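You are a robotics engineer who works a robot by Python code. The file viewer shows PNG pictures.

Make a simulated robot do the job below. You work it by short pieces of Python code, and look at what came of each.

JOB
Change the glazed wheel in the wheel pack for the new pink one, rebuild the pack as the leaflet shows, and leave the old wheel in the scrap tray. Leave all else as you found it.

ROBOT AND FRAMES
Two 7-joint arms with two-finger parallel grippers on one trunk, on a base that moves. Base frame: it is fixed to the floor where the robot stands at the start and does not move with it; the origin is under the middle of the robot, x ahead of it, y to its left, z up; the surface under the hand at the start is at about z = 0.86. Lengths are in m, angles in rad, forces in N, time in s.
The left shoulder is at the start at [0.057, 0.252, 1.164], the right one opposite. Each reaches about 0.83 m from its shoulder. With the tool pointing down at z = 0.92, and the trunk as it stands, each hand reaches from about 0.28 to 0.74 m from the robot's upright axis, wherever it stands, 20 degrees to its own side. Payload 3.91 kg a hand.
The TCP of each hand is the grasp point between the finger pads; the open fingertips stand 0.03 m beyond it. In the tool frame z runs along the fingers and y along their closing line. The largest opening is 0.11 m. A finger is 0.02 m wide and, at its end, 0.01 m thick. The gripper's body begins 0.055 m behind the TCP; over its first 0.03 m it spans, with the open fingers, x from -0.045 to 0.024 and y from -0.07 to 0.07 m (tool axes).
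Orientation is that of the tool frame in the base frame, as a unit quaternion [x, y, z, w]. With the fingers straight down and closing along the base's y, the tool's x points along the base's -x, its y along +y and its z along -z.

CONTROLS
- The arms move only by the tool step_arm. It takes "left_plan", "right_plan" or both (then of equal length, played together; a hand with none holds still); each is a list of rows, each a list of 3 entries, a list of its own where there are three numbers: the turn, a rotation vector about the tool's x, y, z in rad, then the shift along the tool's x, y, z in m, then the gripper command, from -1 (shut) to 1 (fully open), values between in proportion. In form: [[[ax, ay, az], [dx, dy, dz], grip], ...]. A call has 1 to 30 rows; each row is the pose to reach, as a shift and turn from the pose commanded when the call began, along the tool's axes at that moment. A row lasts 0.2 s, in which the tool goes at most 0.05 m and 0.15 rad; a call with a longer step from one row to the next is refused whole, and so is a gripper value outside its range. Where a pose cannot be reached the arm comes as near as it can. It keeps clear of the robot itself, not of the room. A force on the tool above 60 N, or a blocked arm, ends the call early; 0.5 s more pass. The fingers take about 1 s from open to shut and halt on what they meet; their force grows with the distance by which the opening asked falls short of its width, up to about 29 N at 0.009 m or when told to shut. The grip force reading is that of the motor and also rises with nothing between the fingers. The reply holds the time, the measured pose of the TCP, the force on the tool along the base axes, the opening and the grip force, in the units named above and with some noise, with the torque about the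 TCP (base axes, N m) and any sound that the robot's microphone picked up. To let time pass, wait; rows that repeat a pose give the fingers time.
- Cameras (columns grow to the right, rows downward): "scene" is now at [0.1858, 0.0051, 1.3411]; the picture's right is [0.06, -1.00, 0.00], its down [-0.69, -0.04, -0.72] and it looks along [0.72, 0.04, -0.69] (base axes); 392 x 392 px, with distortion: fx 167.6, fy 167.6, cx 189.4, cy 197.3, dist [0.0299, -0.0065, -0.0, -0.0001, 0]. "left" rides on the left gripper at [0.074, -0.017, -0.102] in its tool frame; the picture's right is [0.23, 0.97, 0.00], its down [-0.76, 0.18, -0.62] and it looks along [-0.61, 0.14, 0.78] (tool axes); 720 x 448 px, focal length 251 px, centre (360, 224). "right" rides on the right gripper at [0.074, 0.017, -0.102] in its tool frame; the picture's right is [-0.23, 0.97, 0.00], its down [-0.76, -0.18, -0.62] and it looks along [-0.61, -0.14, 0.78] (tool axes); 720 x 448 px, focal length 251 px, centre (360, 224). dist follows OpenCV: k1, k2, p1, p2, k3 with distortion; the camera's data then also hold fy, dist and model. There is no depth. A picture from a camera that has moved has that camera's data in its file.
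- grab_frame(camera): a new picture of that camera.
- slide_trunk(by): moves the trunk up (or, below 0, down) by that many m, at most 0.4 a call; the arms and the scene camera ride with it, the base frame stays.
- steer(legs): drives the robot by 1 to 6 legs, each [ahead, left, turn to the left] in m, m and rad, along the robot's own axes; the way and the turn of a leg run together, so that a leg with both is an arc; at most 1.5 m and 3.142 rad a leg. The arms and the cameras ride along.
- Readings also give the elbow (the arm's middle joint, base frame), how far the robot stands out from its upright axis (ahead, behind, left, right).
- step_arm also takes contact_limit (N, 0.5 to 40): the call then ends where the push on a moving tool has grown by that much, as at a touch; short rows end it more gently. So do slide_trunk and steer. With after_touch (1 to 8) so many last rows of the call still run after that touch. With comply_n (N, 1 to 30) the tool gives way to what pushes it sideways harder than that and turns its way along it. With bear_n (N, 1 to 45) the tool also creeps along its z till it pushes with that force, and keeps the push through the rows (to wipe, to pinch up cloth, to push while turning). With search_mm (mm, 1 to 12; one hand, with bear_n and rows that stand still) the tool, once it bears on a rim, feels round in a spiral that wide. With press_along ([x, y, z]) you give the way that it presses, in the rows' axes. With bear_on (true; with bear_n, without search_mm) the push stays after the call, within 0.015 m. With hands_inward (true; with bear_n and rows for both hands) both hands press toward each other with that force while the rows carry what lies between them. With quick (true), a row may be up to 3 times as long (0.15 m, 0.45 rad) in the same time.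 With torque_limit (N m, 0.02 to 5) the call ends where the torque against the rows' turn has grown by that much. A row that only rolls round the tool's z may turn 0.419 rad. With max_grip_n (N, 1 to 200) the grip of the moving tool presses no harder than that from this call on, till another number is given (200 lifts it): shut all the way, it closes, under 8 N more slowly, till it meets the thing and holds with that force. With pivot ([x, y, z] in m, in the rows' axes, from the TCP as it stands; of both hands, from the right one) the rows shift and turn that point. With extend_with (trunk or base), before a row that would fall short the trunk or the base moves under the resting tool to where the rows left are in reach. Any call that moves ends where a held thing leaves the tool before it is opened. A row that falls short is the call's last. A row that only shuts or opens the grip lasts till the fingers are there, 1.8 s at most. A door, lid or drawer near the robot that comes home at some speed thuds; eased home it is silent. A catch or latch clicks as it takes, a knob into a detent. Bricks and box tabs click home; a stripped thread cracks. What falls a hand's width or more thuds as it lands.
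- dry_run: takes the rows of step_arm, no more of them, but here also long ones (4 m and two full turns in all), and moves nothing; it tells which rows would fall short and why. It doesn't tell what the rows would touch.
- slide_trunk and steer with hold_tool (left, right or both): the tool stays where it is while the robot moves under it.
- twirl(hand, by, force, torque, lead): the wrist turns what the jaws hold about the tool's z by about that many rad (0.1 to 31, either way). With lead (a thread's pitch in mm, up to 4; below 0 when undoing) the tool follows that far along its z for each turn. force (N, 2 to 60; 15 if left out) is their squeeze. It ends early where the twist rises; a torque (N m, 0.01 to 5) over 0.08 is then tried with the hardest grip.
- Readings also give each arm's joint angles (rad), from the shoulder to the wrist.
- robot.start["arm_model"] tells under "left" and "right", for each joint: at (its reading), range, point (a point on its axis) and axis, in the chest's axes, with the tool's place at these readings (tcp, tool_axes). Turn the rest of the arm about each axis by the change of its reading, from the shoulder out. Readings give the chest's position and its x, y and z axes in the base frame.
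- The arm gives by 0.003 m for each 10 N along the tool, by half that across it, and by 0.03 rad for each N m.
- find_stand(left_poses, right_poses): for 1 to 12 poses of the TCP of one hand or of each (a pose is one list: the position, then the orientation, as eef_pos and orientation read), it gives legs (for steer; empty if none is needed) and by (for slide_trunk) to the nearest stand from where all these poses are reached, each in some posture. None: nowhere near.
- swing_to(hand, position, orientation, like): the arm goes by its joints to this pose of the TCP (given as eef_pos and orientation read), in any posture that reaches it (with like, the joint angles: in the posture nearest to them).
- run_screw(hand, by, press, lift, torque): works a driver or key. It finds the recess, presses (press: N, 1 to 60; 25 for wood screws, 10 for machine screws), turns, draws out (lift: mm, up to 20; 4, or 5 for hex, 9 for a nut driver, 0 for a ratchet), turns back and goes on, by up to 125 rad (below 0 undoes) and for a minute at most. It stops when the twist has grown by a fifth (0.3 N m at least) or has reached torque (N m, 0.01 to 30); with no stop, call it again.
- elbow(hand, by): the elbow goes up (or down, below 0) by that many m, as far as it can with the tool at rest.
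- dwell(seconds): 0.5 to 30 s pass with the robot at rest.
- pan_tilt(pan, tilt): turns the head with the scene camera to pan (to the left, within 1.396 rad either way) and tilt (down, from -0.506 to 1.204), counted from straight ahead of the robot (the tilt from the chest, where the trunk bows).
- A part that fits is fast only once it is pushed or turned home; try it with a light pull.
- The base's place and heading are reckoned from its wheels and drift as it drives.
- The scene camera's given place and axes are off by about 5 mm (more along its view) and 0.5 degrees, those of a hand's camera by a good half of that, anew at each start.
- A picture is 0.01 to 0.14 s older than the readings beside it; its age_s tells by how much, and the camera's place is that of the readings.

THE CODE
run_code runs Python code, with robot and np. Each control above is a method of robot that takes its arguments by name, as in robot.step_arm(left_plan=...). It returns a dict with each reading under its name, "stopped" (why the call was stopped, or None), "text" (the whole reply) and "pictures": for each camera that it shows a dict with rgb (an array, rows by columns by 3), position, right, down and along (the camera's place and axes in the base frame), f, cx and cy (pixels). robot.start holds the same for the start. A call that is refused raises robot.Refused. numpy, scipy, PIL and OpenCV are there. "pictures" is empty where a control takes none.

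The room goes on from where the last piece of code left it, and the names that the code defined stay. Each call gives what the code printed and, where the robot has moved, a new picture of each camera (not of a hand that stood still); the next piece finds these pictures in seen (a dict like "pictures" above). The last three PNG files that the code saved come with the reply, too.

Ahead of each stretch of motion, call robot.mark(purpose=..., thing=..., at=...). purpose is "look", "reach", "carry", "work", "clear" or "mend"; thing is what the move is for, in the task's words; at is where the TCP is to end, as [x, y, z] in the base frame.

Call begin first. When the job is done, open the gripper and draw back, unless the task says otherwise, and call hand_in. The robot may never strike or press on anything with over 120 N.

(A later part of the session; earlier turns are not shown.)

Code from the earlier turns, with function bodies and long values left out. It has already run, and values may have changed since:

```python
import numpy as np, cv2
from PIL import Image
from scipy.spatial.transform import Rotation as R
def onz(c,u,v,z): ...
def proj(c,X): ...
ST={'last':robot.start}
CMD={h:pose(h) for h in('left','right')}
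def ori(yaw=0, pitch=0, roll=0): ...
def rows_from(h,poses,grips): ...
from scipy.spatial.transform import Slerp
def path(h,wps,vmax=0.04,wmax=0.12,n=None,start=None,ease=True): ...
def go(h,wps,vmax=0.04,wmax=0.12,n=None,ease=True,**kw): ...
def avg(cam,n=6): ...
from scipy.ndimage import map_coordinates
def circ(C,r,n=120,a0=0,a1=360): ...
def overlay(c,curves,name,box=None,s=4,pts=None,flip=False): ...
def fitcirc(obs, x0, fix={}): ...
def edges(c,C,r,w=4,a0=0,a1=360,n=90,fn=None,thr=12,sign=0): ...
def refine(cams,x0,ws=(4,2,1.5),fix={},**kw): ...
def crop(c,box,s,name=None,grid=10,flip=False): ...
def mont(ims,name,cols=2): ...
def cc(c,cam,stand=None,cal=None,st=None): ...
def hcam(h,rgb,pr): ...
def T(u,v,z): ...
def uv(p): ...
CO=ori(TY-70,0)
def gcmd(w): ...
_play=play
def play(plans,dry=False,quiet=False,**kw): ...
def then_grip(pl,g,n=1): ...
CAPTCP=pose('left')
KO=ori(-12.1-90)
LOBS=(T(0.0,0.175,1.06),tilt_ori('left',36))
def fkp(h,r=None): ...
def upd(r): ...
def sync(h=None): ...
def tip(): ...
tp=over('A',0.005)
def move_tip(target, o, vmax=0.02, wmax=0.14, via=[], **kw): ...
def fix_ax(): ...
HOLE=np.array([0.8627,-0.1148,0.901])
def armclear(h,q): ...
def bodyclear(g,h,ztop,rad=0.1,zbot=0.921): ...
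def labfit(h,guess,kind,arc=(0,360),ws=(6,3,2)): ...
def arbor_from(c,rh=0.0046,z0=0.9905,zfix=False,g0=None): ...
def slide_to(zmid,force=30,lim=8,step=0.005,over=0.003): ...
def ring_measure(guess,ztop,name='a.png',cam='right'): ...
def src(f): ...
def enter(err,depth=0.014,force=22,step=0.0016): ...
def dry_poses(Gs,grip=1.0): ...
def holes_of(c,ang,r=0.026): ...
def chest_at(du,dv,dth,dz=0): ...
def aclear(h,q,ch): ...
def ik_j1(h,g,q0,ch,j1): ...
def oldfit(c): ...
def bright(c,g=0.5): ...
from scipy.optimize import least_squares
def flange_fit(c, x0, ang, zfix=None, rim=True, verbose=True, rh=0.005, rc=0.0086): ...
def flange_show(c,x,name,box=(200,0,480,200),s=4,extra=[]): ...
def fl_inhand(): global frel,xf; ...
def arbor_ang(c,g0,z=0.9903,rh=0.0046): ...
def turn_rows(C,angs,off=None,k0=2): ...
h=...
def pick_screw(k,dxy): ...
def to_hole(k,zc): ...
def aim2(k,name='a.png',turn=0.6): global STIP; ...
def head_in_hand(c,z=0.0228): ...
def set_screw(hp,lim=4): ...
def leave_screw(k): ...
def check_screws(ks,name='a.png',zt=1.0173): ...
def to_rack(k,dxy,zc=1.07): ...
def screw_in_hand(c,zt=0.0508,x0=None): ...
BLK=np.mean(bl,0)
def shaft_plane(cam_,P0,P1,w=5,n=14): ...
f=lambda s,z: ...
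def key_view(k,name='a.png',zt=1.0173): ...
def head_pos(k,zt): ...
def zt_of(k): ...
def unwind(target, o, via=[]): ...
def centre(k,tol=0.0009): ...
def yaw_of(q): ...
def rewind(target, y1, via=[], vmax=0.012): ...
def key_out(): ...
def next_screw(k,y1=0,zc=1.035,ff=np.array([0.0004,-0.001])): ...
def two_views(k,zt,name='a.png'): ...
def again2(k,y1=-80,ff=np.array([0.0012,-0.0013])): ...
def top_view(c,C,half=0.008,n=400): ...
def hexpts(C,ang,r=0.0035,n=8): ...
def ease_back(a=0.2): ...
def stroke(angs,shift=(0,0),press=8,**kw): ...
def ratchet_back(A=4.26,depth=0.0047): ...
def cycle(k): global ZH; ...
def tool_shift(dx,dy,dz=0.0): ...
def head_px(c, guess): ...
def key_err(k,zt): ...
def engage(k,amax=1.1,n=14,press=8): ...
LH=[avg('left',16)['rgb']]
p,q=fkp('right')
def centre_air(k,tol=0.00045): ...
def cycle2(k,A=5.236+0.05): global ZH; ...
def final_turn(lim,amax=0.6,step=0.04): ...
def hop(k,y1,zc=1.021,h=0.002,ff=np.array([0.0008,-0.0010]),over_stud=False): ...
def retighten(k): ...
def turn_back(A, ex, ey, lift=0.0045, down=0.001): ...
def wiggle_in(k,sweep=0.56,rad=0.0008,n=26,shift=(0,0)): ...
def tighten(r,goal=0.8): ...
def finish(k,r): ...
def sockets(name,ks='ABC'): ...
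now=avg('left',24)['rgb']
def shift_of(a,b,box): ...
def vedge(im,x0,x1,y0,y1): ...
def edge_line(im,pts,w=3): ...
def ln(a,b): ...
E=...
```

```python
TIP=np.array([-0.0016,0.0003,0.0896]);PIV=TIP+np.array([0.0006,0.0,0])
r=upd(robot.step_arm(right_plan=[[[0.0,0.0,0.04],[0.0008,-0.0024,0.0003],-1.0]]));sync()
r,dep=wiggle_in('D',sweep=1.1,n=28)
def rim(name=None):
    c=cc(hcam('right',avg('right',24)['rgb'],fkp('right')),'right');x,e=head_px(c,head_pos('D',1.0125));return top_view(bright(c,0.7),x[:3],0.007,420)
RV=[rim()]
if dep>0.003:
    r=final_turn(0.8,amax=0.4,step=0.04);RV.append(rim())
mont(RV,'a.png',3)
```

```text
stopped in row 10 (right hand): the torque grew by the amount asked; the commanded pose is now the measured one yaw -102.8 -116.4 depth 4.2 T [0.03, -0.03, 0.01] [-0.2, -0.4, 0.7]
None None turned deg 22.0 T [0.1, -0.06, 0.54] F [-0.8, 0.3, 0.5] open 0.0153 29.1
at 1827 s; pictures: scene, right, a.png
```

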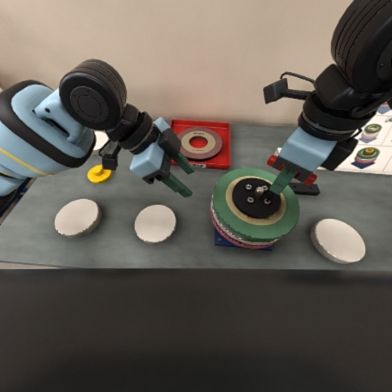

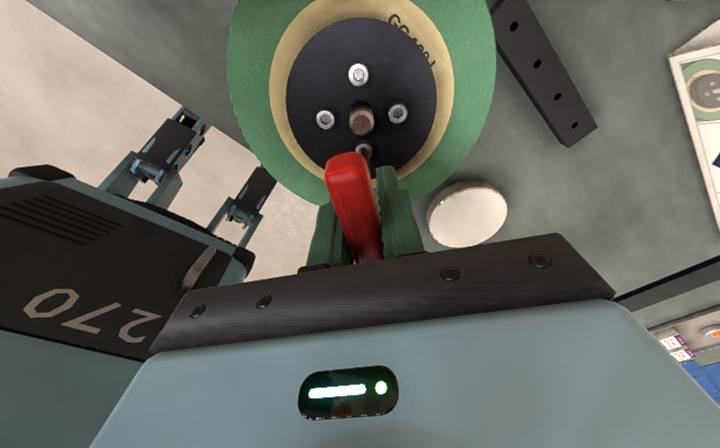

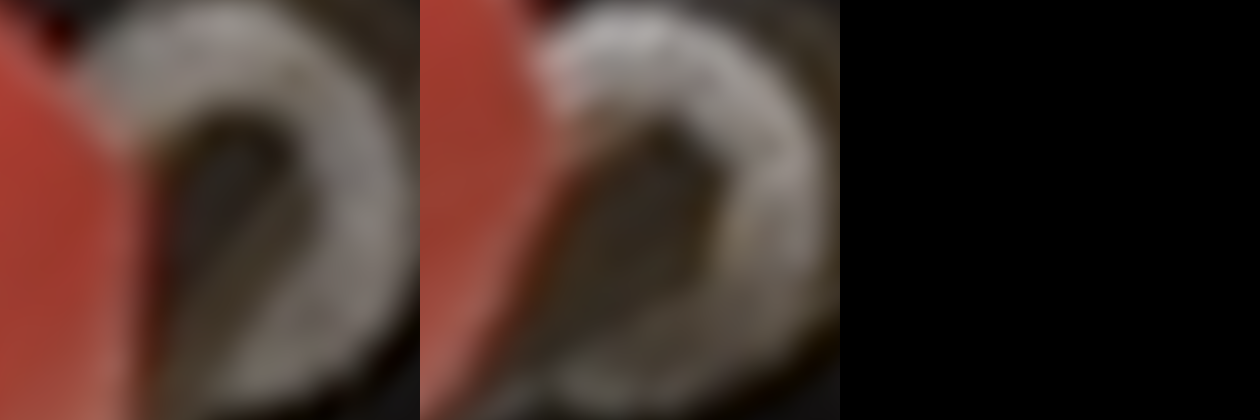

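```python
print(r['right_torque'], r['right_opening'], r['stopped'])
robot.mark(purpose='work',thing='screw 4 of the flange',at=[float(x) for x in fkp('right')[0]])
r['stopped']=None
r=tighten(r)
print(r['right_torque'])
```

```text
[0.1, -0.06, 0.54] 0.0153 None
None None turned deg 27.6 T [0.06, -0.01, 0.89] F [-2.2, -1.7, -0.5] open 0.0166 28.7
[0.06, -0.01, 0.89]
at 1831 s; pictures: scene, right
```

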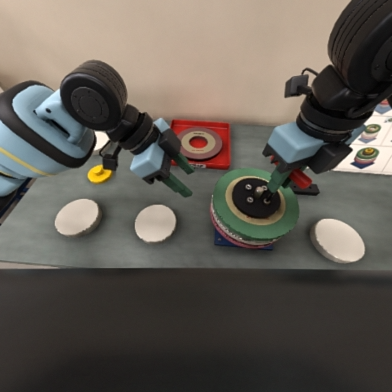

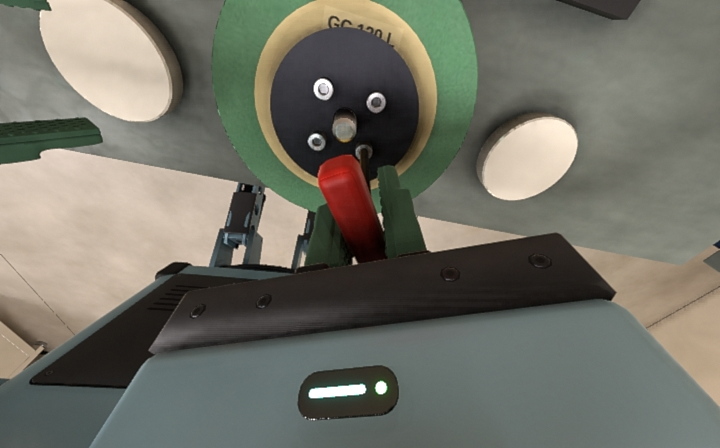

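```python
finish('D',r)
print(tip(), yaw_of(fkp('right')[1]), ST['last']['right_joint angles'])
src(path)
```

```text
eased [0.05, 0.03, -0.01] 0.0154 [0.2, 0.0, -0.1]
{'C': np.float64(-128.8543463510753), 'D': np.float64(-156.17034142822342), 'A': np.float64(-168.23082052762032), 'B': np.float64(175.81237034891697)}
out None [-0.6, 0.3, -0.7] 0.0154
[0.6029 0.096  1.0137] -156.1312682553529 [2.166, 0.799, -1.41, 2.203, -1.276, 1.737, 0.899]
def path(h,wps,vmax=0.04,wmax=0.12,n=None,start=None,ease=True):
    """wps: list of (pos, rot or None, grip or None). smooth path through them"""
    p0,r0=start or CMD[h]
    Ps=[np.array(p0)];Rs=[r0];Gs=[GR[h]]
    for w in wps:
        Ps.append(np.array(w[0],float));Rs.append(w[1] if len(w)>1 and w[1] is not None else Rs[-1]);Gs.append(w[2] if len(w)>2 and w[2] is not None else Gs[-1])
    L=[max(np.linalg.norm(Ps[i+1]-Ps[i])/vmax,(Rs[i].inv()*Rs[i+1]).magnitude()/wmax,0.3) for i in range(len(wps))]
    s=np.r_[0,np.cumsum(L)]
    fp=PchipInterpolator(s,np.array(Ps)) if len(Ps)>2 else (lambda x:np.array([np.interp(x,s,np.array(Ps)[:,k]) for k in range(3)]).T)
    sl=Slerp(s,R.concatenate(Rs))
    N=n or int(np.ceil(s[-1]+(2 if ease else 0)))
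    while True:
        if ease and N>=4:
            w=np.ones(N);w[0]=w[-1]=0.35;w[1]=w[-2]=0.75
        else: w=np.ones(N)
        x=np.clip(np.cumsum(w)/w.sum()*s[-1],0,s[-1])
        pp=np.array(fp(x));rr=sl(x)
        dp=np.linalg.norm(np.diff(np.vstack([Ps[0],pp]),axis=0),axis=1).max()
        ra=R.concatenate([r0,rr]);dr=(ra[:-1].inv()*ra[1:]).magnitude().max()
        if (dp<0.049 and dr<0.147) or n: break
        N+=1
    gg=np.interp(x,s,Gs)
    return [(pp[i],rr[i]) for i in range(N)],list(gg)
at 1833 s; pictures: scene, right
```

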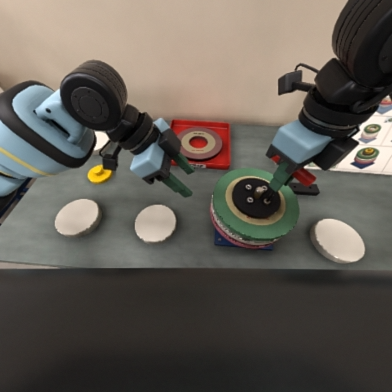

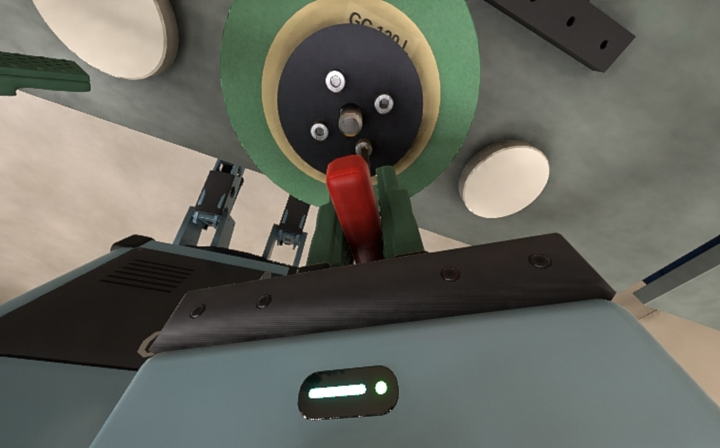

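```python
t0=tip()
tgt=BLK+[0,0,0.012]
via=[(np.r_[t0[:2],1.040],None),(T(0.10,-0.09,1.045),ori(-130)),(T(0.235,-0.155,0.985),ori(-108)),(tgt+[0,0,0.02],KO)]
print(uv(BLK),uv(t0))
d=move_tip(tgt,KO,vmax=0.04,via=via,dry=True)
print(d if isinstance(d,str) else d.get('text'))
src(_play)
```

```text
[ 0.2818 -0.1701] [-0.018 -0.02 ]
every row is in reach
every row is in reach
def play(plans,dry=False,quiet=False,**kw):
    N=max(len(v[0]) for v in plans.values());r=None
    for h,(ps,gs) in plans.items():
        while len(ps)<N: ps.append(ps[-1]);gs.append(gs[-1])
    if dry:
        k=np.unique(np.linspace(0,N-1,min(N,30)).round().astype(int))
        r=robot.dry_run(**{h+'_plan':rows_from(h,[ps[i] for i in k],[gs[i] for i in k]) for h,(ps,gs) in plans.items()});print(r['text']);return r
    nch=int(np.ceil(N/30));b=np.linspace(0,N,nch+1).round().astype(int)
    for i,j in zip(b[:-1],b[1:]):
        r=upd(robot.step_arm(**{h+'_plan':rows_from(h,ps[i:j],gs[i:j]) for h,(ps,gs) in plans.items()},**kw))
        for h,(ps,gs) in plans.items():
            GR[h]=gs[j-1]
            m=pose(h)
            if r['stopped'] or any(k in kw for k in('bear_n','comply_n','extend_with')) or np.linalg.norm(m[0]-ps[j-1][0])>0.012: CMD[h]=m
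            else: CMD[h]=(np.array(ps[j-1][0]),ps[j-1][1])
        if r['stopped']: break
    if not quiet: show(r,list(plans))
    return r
at 1833 s; pictures: scene
```

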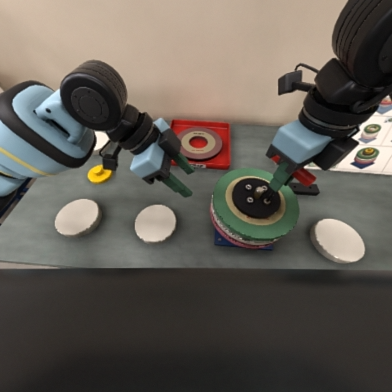

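```python
robot.mark(purpose='carry',thing='hex key',at=[float(x) for x in tgt-KO.apply(TIP)])
r=move_tip(tgt,KO,vmax=0.04,via=via)
print(tip())
im=avg('right',6)
cam=cc(hcam('right',im['rgb'],fkp('right')),'right')
print(proj(cam,HOLE),proj(cam,tip()))
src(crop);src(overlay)
```

```text
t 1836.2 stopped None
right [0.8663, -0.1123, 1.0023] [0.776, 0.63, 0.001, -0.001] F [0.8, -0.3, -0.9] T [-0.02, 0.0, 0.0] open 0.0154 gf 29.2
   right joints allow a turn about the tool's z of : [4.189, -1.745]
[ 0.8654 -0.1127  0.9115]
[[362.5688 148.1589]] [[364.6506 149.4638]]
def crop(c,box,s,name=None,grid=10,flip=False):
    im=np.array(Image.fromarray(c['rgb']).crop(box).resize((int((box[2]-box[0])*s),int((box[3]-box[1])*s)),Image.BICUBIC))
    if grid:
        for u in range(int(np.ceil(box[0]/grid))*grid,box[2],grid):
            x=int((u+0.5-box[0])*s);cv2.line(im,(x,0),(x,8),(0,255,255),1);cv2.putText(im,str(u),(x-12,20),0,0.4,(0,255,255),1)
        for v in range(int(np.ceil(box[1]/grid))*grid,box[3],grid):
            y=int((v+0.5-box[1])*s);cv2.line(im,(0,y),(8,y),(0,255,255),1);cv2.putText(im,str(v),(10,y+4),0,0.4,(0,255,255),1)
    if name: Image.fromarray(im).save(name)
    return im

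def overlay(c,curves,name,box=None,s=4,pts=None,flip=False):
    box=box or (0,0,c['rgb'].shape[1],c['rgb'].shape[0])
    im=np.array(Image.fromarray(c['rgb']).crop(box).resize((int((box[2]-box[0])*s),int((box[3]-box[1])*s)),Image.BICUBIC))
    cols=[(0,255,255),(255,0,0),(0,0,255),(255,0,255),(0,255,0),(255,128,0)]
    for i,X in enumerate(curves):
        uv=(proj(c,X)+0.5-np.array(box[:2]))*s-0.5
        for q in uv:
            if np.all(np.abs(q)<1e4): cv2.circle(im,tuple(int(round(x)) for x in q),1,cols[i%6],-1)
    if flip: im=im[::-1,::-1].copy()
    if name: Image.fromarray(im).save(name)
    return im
at 1836 s; pictures: scene, right
```

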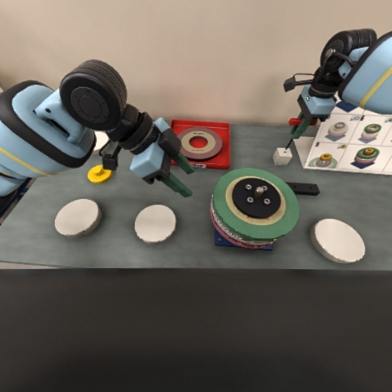

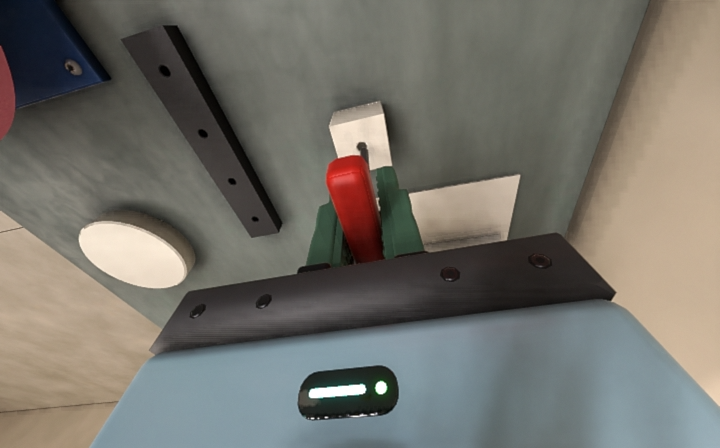

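```python
t0=tip()
a=overlay(cam,[circ(HOLE,0.004) if True else None,np.array([t0]),np.array([[t0[0],t0[1],0.901]])],None,box=(335,120,395,180),s=12)
b=crop(cam,(335,120,395,180),12)
Image.fromarray(np.hstack([a,b])).save('k.png')
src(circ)
```

```text
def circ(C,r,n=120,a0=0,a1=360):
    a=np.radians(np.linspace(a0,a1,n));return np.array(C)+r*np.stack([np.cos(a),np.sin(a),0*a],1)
at 1836 s; pictures: k.png
```

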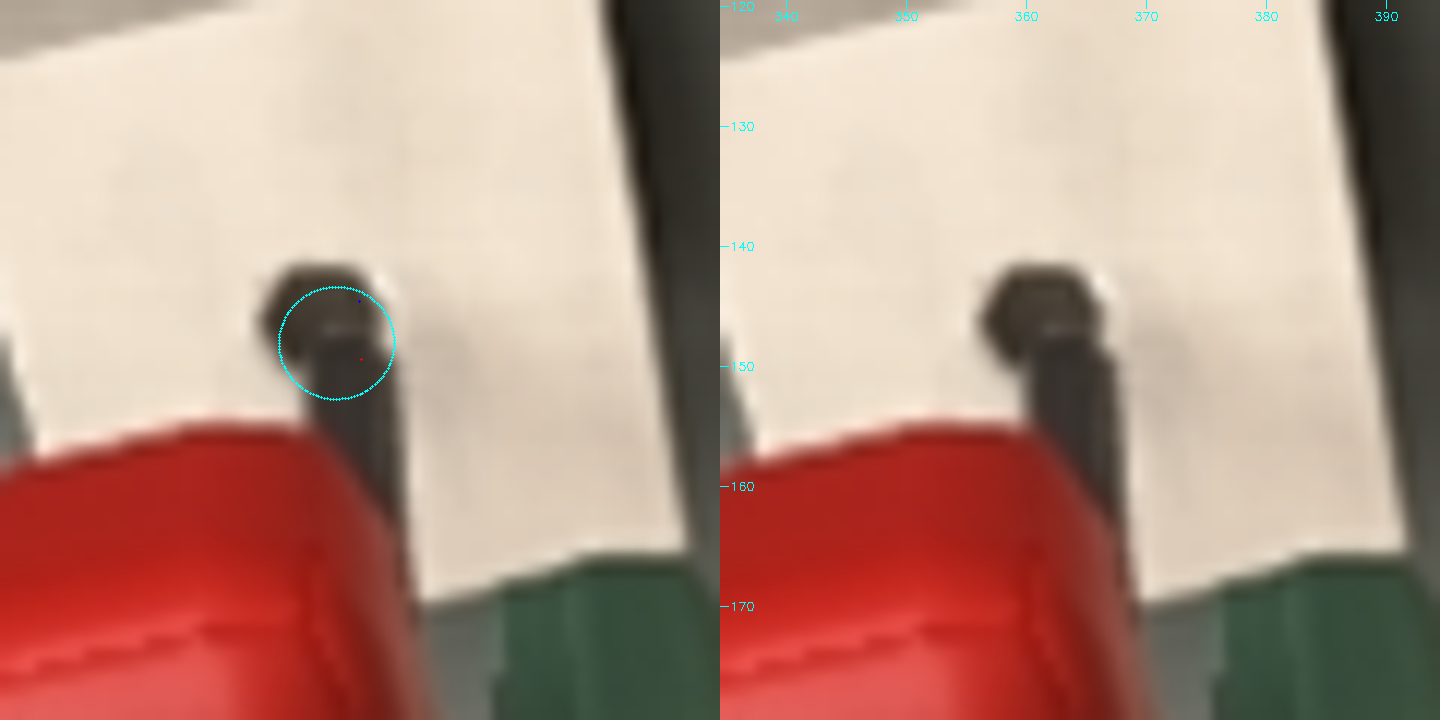

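```python
h=onz(cam,[361.2,145.9],0.901)
tp=onz(cam,[363.6,149.7],t0[2])
print(h,tp,t0,(h-tp)[:2]*1000, uv(h),uv(tp))
print(ST['last']['right_eef_pos'],fkp('right')[0],CMD['right'][0])
# shaft lean in the picture
p,q=fkp('right')
for s in (0.0896,0.07,0.05,0.04): print(s,proj(cam,p+q.apply(TIP*s/0.0896)))
```

```text
Traceback (most recent call last):
  File "code246", line 1, in <module>
    h=onz(cam,[361.2,145.9],0.901)
TypeError: onz() missing 1 required positional argument: 'z'
at 1836 s; pictures: none, as the robot has not moved
```

```python
h=onz(cam,361.2,145.9,0.901)
tp=onz(cam,363.6,149.7,t0[2])
print(h,tp,t0,(h-tp)[:2]*1000, uv(h),uv(tp))
print(ST['last']['right_eef_pos'],fkp('right')[0],CMD['right'][0])
p,q=fkp('right')
for s in (0.0896,0.07,0.05,0.04): print(s,proj(cam,p+q.apply(TIP*s/0.0896)))
```

```text
[ 0.8625 -0.1126  0.901 ] [ 0.8646 -0.1126  0.9115] [ 0.8654 -0.1127  0.9115] [-2.084  -0.0134] [ 0.2801 -0.1685] [ 0.2821 -0.168 ]
[0.8663, -0.1123, 1.0023] [ 0.8654 -0.1115  1.0011] [ 0.8654 -0.1115  1.0011]
0.0896 [[364.6506 149.4638]]
0.07 [[364.8244 159.4016]]
0.05 [[365.0351 171.4501]]
0.04 [[365.1563 178.3757]]
at 1836 s; pictures: none, as the robot has not moved
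```

```python
p,q=CMD['right']
robot.mark(purpose='carry',thing='hex key',at=[float(p[0]-0.0021),float(p[1]),0.950])
r=go('right',[(p+[-0.0021,0,-0.0072],q)],n=2,ease=False,contact_limit=4)
im=avg('right',6);cam=cc(hcam('right',im['rgb'],fkp('right')),'right');t0=tip();print(t0)
a=overlay(cam,[circ(h,0.004),np.array([t0]),np.array([[t0[0],t0[1],0.901]])],None,box=(335,120,395,180),s=12)
b=crop(cam,(335,120,395,180),12)
Image.fromarray(np.hstack([a,b])).save('k.png')
```

```text
t 1837.0 stopped None
right [0.8636, -0.1113, 0.9944] [0.776, 0.631, 0.001, -0.001] F [-0.5, 0.3, 0.5] T [0.03, -0.01, 0.0] open 0.0154 gf 29.2
   right joints allow a turn about the tool's z of : [4.189, -1.745]
[ 0.8622 -0.1121  0.9057]
at 1837 s; pictures: scene, right, k.png
```

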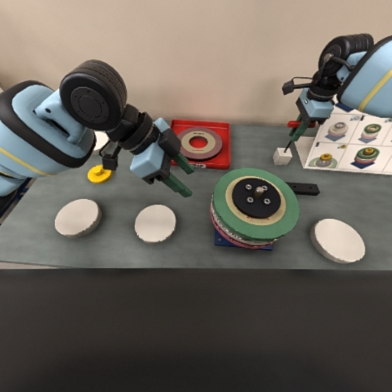

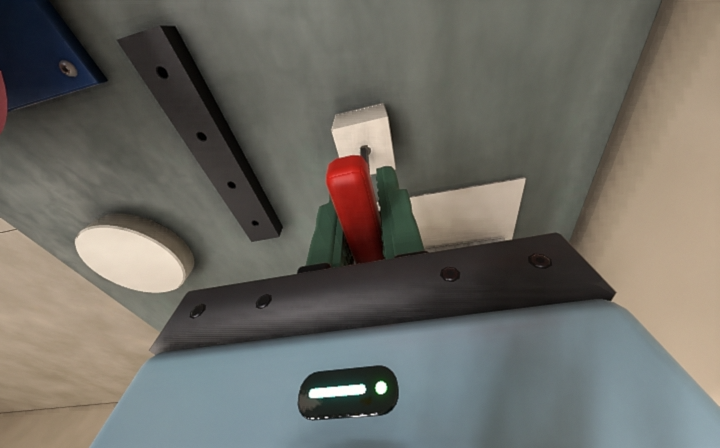

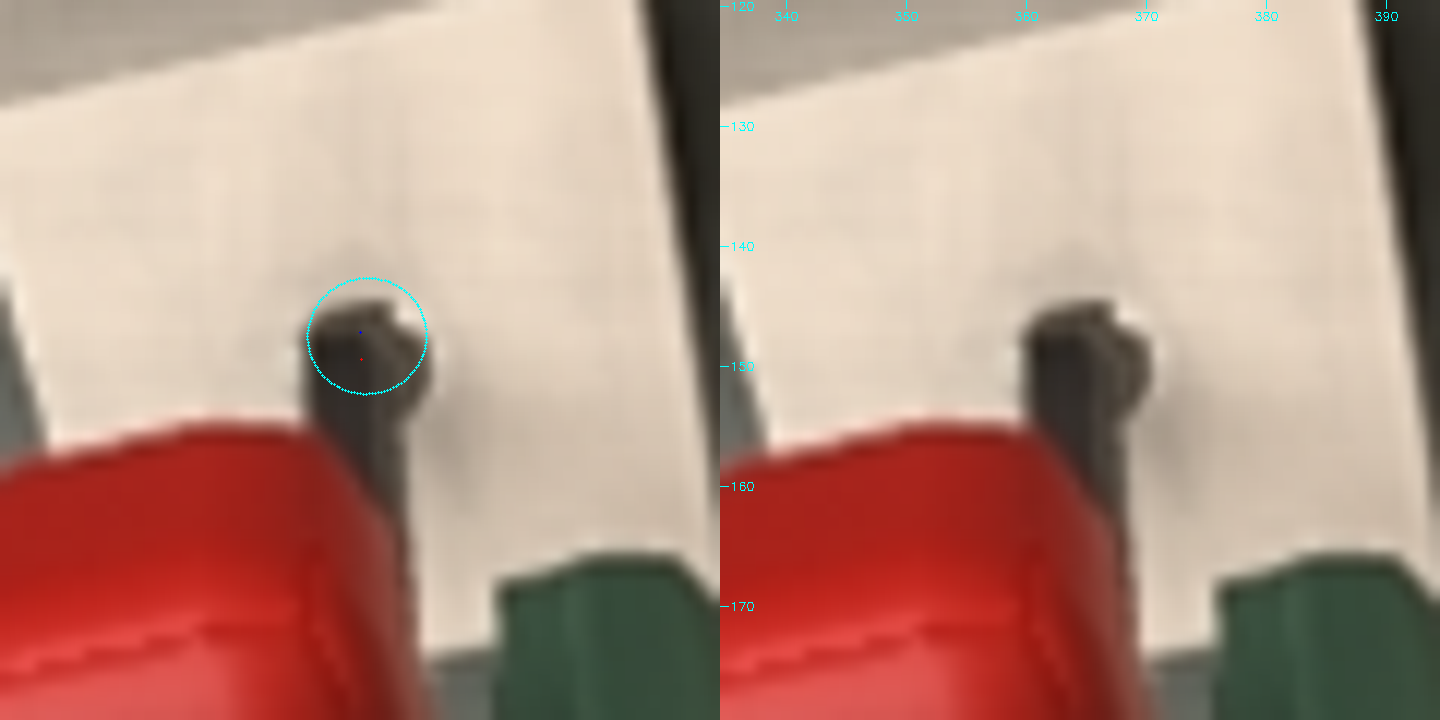

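```python
h2=onz(cam,365.3,149.6,t0[2]-0.0035);tp=onz(cam,363.6,149.7,t0[2]);print((uv(h2)-uv(tp))*1000)
dd=(h2-tp)*0.75;dd[2]=0
p,q=CMD['right']
r=go('right',[(p+dd+[0,0,-0.0015],q),(p+dd+[0,0,-0.012],q),(np.r_[(p+dd)[:2],0.9485],q)],vmax=0.006,ease=False,contact_limit=4)
print(tip())
```

```text
[ 1.1 -1.6]
t 1839.6 stopped stopped in row 8 (right hand): the force on the tool changed by as much as was asked; the commanded pose now lies on the row's line, as far along as the tool got
right [0.8625, -0.1118, 0.9511] [0.776, 0.631, 0.002, 0.0] F [-0.4, -1.0, 0.9] T [0.04, 0.0, 0.0] open 0.0154 gf 28.2
   right joints allow a turn about the tool's z of : [4.189, -1.745]
   stopped in row 8 (right hand) : the force on the tool changed by as much as was asked; the commanded pose now lies on the row's line, as far along as the tool got
[ 0.8619 -0.1134  0.8607]
at 1840 s; pictures: scene, right
```

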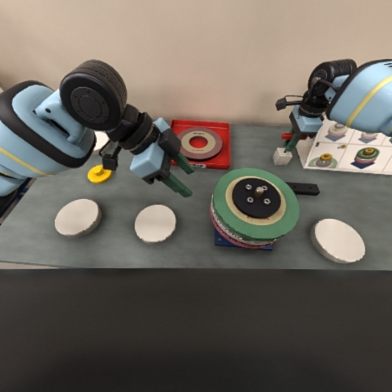

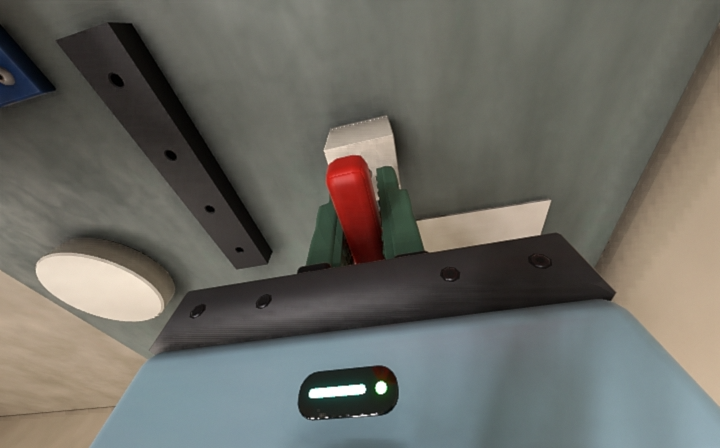

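```python
p,q=CMD['right']
robot.mark(purpose='clear',thing='hex key',at=[float(p[0]),float(p[1]),float(p[2]+0.075)])
g=gcmd(0.036)
ps=[(p,q)]*2+[(p+[0,0,dz],q) for dz in (0.008,0.028,0.055,0.075)]
r=play({'right':(ps,[g]*len(ps))})
print(LOBS[1].as_matrix(), uv(LOBS[0]))
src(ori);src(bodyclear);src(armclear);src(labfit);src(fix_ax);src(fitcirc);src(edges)
```

```text
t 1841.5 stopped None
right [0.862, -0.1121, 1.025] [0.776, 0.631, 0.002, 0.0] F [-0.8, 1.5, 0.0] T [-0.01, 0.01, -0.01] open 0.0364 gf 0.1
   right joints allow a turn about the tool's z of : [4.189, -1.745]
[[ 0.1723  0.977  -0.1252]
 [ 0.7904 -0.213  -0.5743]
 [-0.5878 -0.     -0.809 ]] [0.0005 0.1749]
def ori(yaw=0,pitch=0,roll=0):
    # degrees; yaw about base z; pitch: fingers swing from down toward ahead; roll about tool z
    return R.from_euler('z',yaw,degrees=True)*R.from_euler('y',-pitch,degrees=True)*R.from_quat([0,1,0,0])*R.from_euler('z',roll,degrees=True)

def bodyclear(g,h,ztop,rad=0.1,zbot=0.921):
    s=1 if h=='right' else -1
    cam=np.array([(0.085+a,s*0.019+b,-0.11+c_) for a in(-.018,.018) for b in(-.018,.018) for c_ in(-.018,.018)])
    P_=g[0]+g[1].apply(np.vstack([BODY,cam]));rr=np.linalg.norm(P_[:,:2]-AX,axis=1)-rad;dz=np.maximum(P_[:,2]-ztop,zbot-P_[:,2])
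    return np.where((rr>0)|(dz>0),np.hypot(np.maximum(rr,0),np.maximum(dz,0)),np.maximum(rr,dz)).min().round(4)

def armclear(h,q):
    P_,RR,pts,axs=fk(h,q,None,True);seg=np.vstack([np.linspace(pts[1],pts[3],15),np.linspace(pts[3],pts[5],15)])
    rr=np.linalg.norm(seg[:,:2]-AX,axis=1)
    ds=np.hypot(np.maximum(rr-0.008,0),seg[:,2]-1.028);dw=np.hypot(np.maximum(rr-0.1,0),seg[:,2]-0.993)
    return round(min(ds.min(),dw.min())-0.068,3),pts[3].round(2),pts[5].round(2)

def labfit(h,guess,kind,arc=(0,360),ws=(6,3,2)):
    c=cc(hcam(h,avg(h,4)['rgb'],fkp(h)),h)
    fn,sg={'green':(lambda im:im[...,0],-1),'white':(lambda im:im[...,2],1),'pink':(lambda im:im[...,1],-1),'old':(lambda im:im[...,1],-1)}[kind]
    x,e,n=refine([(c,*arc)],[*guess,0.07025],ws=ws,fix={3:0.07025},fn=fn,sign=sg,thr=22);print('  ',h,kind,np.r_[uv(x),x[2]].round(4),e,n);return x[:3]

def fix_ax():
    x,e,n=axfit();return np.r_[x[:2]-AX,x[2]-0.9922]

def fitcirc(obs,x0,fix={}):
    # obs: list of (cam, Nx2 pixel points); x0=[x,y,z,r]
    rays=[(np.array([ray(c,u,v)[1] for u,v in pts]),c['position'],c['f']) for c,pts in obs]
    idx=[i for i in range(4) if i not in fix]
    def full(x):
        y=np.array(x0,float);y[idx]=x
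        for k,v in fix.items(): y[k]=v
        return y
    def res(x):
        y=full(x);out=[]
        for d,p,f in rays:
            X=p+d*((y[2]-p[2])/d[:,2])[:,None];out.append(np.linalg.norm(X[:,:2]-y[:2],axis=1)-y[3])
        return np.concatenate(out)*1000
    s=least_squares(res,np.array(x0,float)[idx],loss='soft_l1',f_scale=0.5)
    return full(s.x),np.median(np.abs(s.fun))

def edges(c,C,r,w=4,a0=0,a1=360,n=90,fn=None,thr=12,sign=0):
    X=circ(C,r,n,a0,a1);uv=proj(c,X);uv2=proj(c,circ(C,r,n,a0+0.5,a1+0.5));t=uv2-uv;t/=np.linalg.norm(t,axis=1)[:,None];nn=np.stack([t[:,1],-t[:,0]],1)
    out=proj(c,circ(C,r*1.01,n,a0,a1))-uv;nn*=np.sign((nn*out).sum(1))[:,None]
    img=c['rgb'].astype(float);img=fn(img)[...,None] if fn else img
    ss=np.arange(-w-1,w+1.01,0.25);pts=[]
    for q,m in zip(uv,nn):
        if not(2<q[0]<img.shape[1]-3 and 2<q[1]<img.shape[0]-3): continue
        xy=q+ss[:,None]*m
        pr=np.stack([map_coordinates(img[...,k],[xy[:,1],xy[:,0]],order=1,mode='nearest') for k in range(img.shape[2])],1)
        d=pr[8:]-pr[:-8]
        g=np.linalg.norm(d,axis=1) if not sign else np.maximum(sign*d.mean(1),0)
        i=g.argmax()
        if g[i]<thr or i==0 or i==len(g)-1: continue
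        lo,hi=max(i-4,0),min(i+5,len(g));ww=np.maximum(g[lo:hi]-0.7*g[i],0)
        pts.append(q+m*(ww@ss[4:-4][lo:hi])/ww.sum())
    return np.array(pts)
at 1841 s; pictures: scene, right
```

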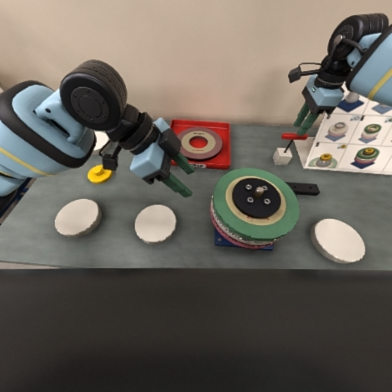

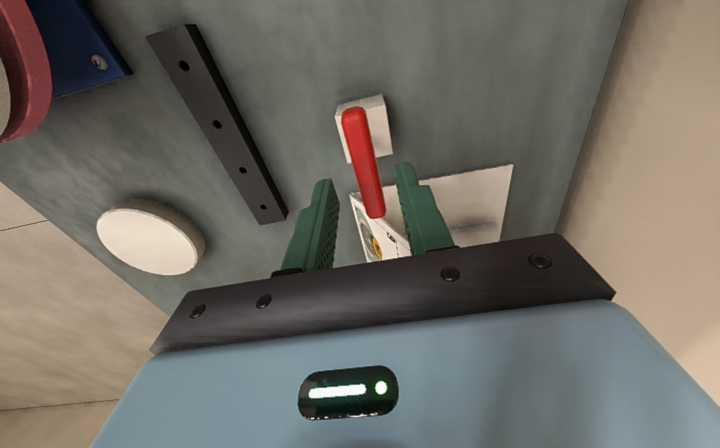

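```python
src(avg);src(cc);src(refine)
sc=avg('scene',8)
sc=cc(sc,'scene') if True else sc
capc=np.r_[CAPTCP[0][:2],0.874]
a=overlay(sc,[circ(capc,0.035),circ(np.r_[capc[:2],0.892],0.015),circ(T(0,0,0.993),0.1)],'k.png',box=(70,145,130,205),s=12)
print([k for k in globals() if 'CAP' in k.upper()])
PRE=(CAPTCP[0]+[0,0,0.065],CO)
RREST=(T(-0.05,-0.215,1.085),ori(5))
pl=path('left',[(T(0.05,0.33,1.055),None if False else Slerp([0,1],R.concatenate([CMD['left'][1],CO]))(0.6),gcmd(0.06)),(PRE[0],CO,gcmd(0.06))],0.04,0.12)
pr=path('right',[(T(0.20,-0.19,1.075),ori(-80)),(RREST[0],RREST[1])],0.04,0.14)
print(len(pl[0]),len(pr[0]))
play({'left':pl,'right':pr},dry=True)
robot.dry_run(left_plan=rows_from('left',[PRE,CAPTCP],[0,0]))['text']
```

```text
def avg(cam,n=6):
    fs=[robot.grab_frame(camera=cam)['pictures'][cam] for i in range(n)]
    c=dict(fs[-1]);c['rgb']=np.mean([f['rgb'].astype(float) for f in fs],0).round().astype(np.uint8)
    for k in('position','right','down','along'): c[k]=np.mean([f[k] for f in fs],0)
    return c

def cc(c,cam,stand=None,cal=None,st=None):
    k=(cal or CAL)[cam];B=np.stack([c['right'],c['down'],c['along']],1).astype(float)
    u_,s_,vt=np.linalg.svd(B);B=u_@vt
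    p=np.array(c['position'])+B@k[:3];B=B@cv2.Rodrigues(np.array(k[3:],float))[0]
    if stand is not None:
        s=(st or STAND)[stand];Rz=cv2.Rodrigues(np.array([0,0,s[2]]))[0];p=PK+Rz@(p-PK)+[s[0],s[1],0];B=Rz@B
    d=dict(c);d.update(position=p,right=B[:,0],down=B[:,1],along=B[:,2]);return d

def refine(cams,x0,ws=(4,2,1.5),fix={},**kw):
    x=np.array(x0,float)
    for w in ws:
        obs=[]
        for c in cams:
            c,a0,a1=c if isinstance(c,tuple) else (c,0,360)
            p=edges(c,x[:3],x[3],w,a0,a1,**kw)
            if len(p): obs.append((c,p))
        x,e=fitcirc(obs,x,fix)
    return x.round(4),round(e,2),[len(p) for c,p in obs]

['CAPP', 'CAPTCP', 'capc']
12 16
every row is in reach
at 1841 s; pictures: scene, k.png
```

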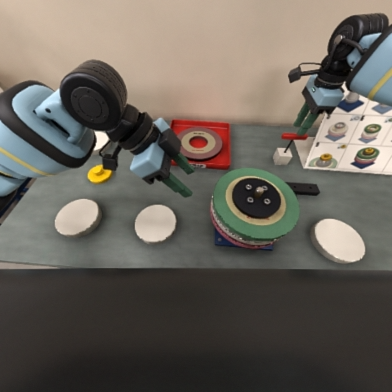

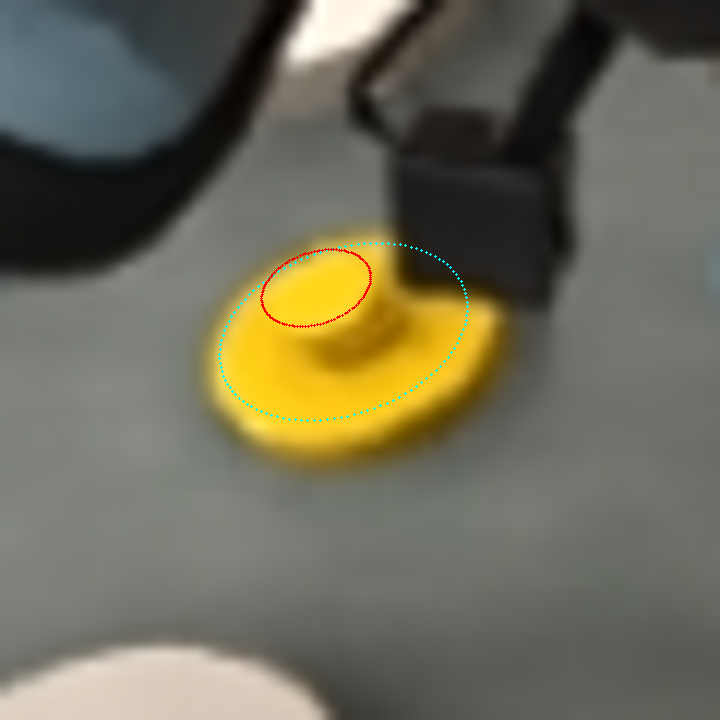

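```python
print(robot.dry_run(left_plan=rows_from('left',[PRE,CAPTCP],[0,0]))['text'])
pl=path('left',[(T(0.05,0.33,1.055),Slerp([0,1],R.concatenate([CMD['left'][1],CO]))(0.6),gcmd(0.06)),(PRE[0],CO,gcmd(0.06))],0.04,0.12,n=16)
robot.mark(purpose='reach',thing='yellow cap',at=[float(x) for x in PRE[0]])
r=play({'left':pl,'right':pr})
cl=cc(hcam('left',avg('left',6)['rgb'],fkp('left')),'left')
print(proj(cl,np.r_[capc[:2],0.892]))
a=overlay(cl,[circ(capc,0.04),circ(np.r_[capc[:2],0.892],0.015)],'k.png',box=(280,60,440,220),s=6)
```

```text
every row is in reach
t 1845.1 stopped None
left [0.8692, 0.5684, 0.9693] [0.659, 0.753, -0.001, -0.001] F [0.1, -0.6, 0.1] T [-0.01, 0.02, 0.0] open 0.0592 gf 0.1
right [0.5322, -0.0885, 1.0857] [-0.044, 0.999, -0.001, -0.001] F [0.3, -0.3, -0.7] T [-0.01, 0.0, 0.03] open 0.0364 gf 0.0
   left joints allow a turn about the tool's z of : [2.269, -3.84]
   right joints allow a turn about the tool's z of : [5.411, -0.524]
[[362.6011 147.1571]]
at 1845 s; pictures: scene, right, left, k.png
```

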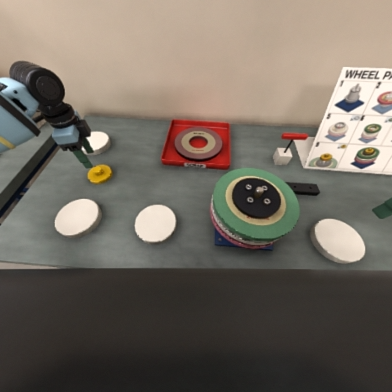

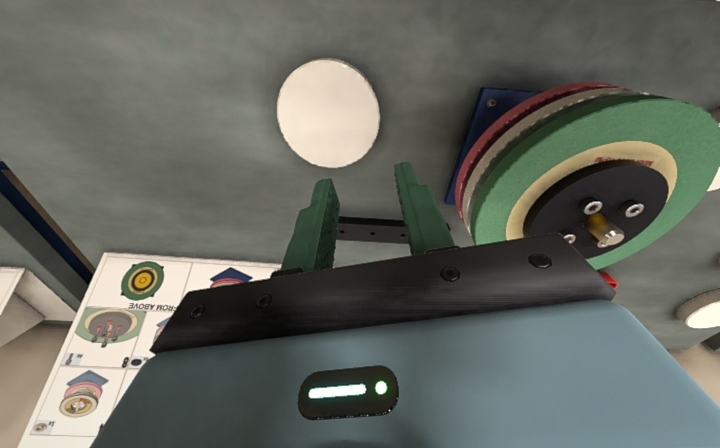

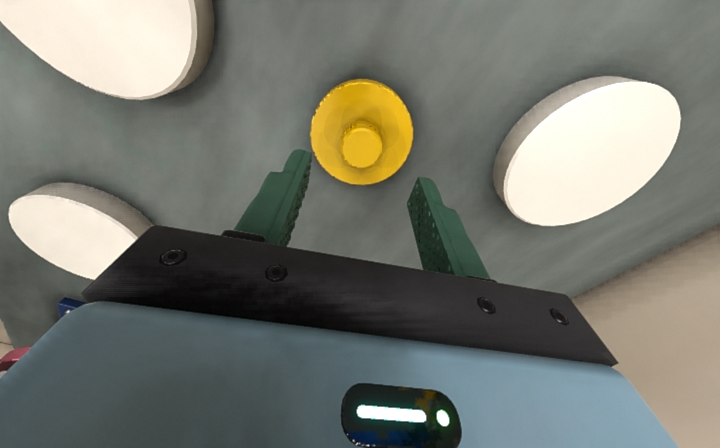

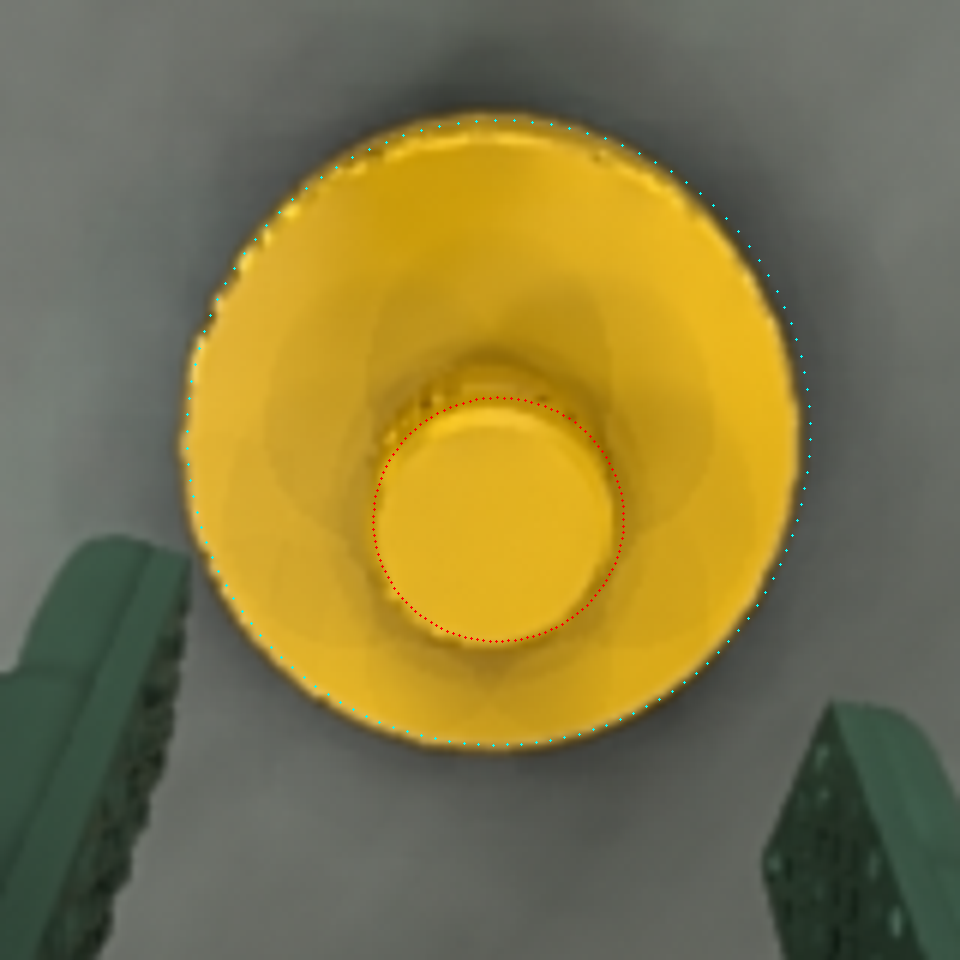

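```python
yel=lambda im:im[...,0]-im[...,2]
x,e,n=refine([(cl,170,390)],[*capc[:2],0.871,0.04],ws=(4,2,1.5),fix={2:0.871},fn=yel,sign=-1,thr=30);print(x,e,n,CAPTCP[0])
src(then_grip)
G=np.r_[x[:2],0.9045]
print(G)
assert np.linalg.norm(G[:2]-CAPTCP[0][:2])<0.004
robot.mark(purpose='reach',thing='yellow cap',at=[float(v) for v in G])
r=go('left',[(G+[0,0,0.03],CO,gcmd(0.05)),(G,CO,gcmd(0.046))],vmax=0.025)
r=play({'left':([CMD['left']],[-1.0])},max_grip_n=200)
```

```text
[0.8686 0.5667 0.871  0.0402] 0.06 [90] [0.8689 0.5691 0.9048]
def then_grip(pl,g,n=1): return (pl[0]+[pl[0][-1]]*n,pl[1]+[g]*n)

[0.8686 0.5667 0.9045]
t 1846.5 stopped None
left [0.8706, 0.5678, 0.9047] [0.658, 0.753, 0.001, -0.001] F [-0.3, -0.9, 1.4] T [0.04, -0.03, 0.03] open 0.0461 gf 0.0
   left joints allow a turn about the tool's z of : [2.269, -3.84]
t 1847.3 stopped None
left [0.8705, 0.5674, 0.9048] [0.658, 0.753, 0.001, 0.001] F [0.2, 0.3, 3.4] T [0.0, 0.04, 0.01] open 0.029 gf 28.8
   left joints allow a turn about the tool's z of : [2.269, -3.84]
at 1847 s; pictures: scene, left
```

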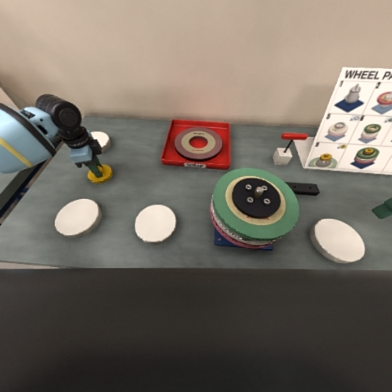

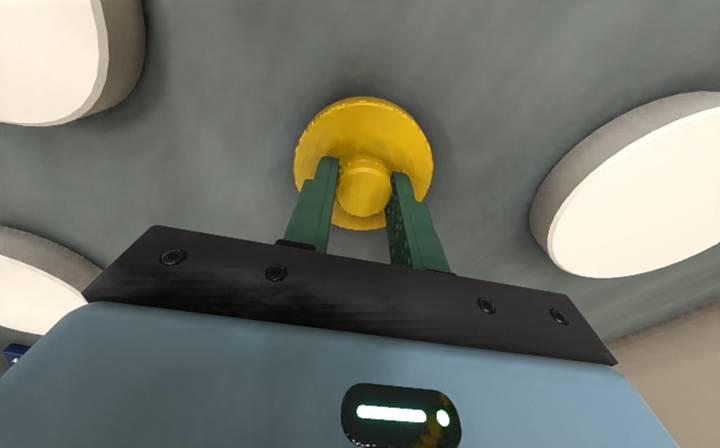

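```python
cl=cc(hcam('left',avg('left',6)['rgb'],fkp('left')),'left')
p,q=fkp('left');print(p,q.as_quat())
x,e,n=refine([(cl,-25,25),(cl,160,210),(cl,255,300)],[*G[:2],0.871,0.0402],ws=(4,2,1.5),fix={2:0.871,3:0.0402},fn=yel,sign=-1,thr=30);print(x,e,n)
x2,e,n=refine([(cl,70,130)],[*G[:2],0.858,0.0402],ws=(4,2,1.5),fix={2:0.858,3:0.0402,0:x[0]},fn=yel,sign=-1,thr=30);print(x2,e,n)
CAPT=q.inv().apply(x[:3]-p);print('cap top centre in tool',CAPT)
overlay(cl,[circ(x[:3],0.0402),circ(np.r_[x[:2],0.858],0.0402),circ(np.r_[x[:2],0.889],0.015)],'k.png',box=(280,80,450,250),s=6)
AXT=T(0.0005,-0.001,0)
HOV=np.r_[AXT[:2]-CO.apply(CAPT)[:2],1.088]
wps=[(G+[0,0,0.04],CO),(T(0.10,0.36,1.04),CO),(T(0.035,0.15,1.095),CO),(HOV,CO)]
go('left',wps,vmax=0.04,dry=True)
print(robot.dry_run(left_plan=rows_from('left',[(HOV,CO),(HOV-[0,0,0.04],CO)],[-1,-1]))['text'])
```

```text
[0.8697 0.5669 0.9051] [0.6581 0.7529 0.0004 0.0005]
[0.87   0.5667 0.871  0.0402] 0.08 [55, 90, 83]
[0.87   0.5669 0.858  0.0402] 0.05 [90]
cap top centre in tool [-0.0002  0.0003  0.0341]
every row is in reach
every row is in reach
at 1847 s; pictures: scene, k.png
```

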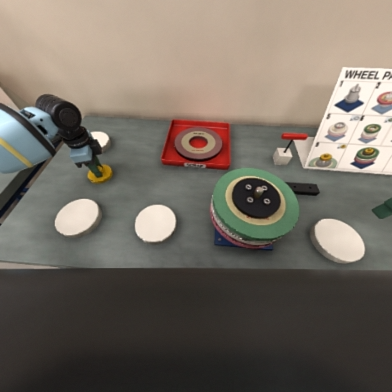

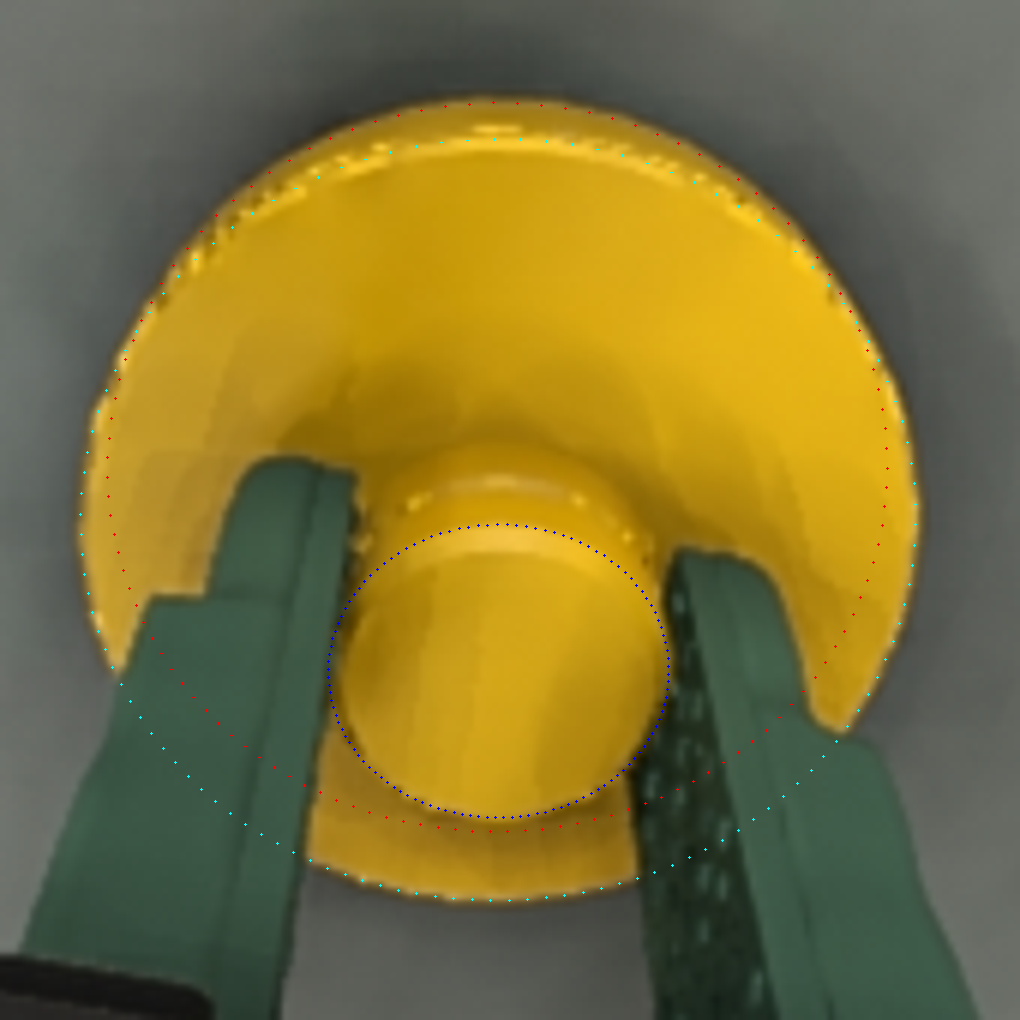

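```python
robot.mark(purpose='carry',thing='yellow cap',at=[float(v) for v in HOV])
r=go('left',wps,vmax=0.04)
cl=cc(hcam('left',avg('left',6)['rgb'],fkp('left')),'left')
cr=cc(hcam('right',avg('right',6)['rgb'],fkp('right')),'right')
p,q=fkp('left');cp=p+q.apply(CAPT);print('cap',uv(cp),cp[2])
overlay(cl,[circ(cp,0.0402),circ(T(0.0005,-0.001,0.993),0.07025),circ(T(0.0005,-0.001,0.993),0.1)],'k.png',box=(180,0,540,260),s=3)
overlay(cr,[circ(cp,0.0402),circ(T(0.0005,-0.001,0.993),0.07025),circ(T(0.0005,-0.001,1.028),0.008)],'k2.png',box=(480,60,720,320),s=4);
```

```text
t 1851.1 stopped None
left [0.6268, 0.1094, 1.0875] [0.657, 0.754, 0.001, 0.0] F [-0.3, -0.3, -0.7] T [-0.01, 0.0, -0.01] open 0.029 gf 29.0
   left joints allow a turn about the tool's z of : [3.142, -2.618]
cap [ 0.0017 -0.0005] 1.053296042853053
at 1851 s; pictures: scene, left, k.png, k2.png
```

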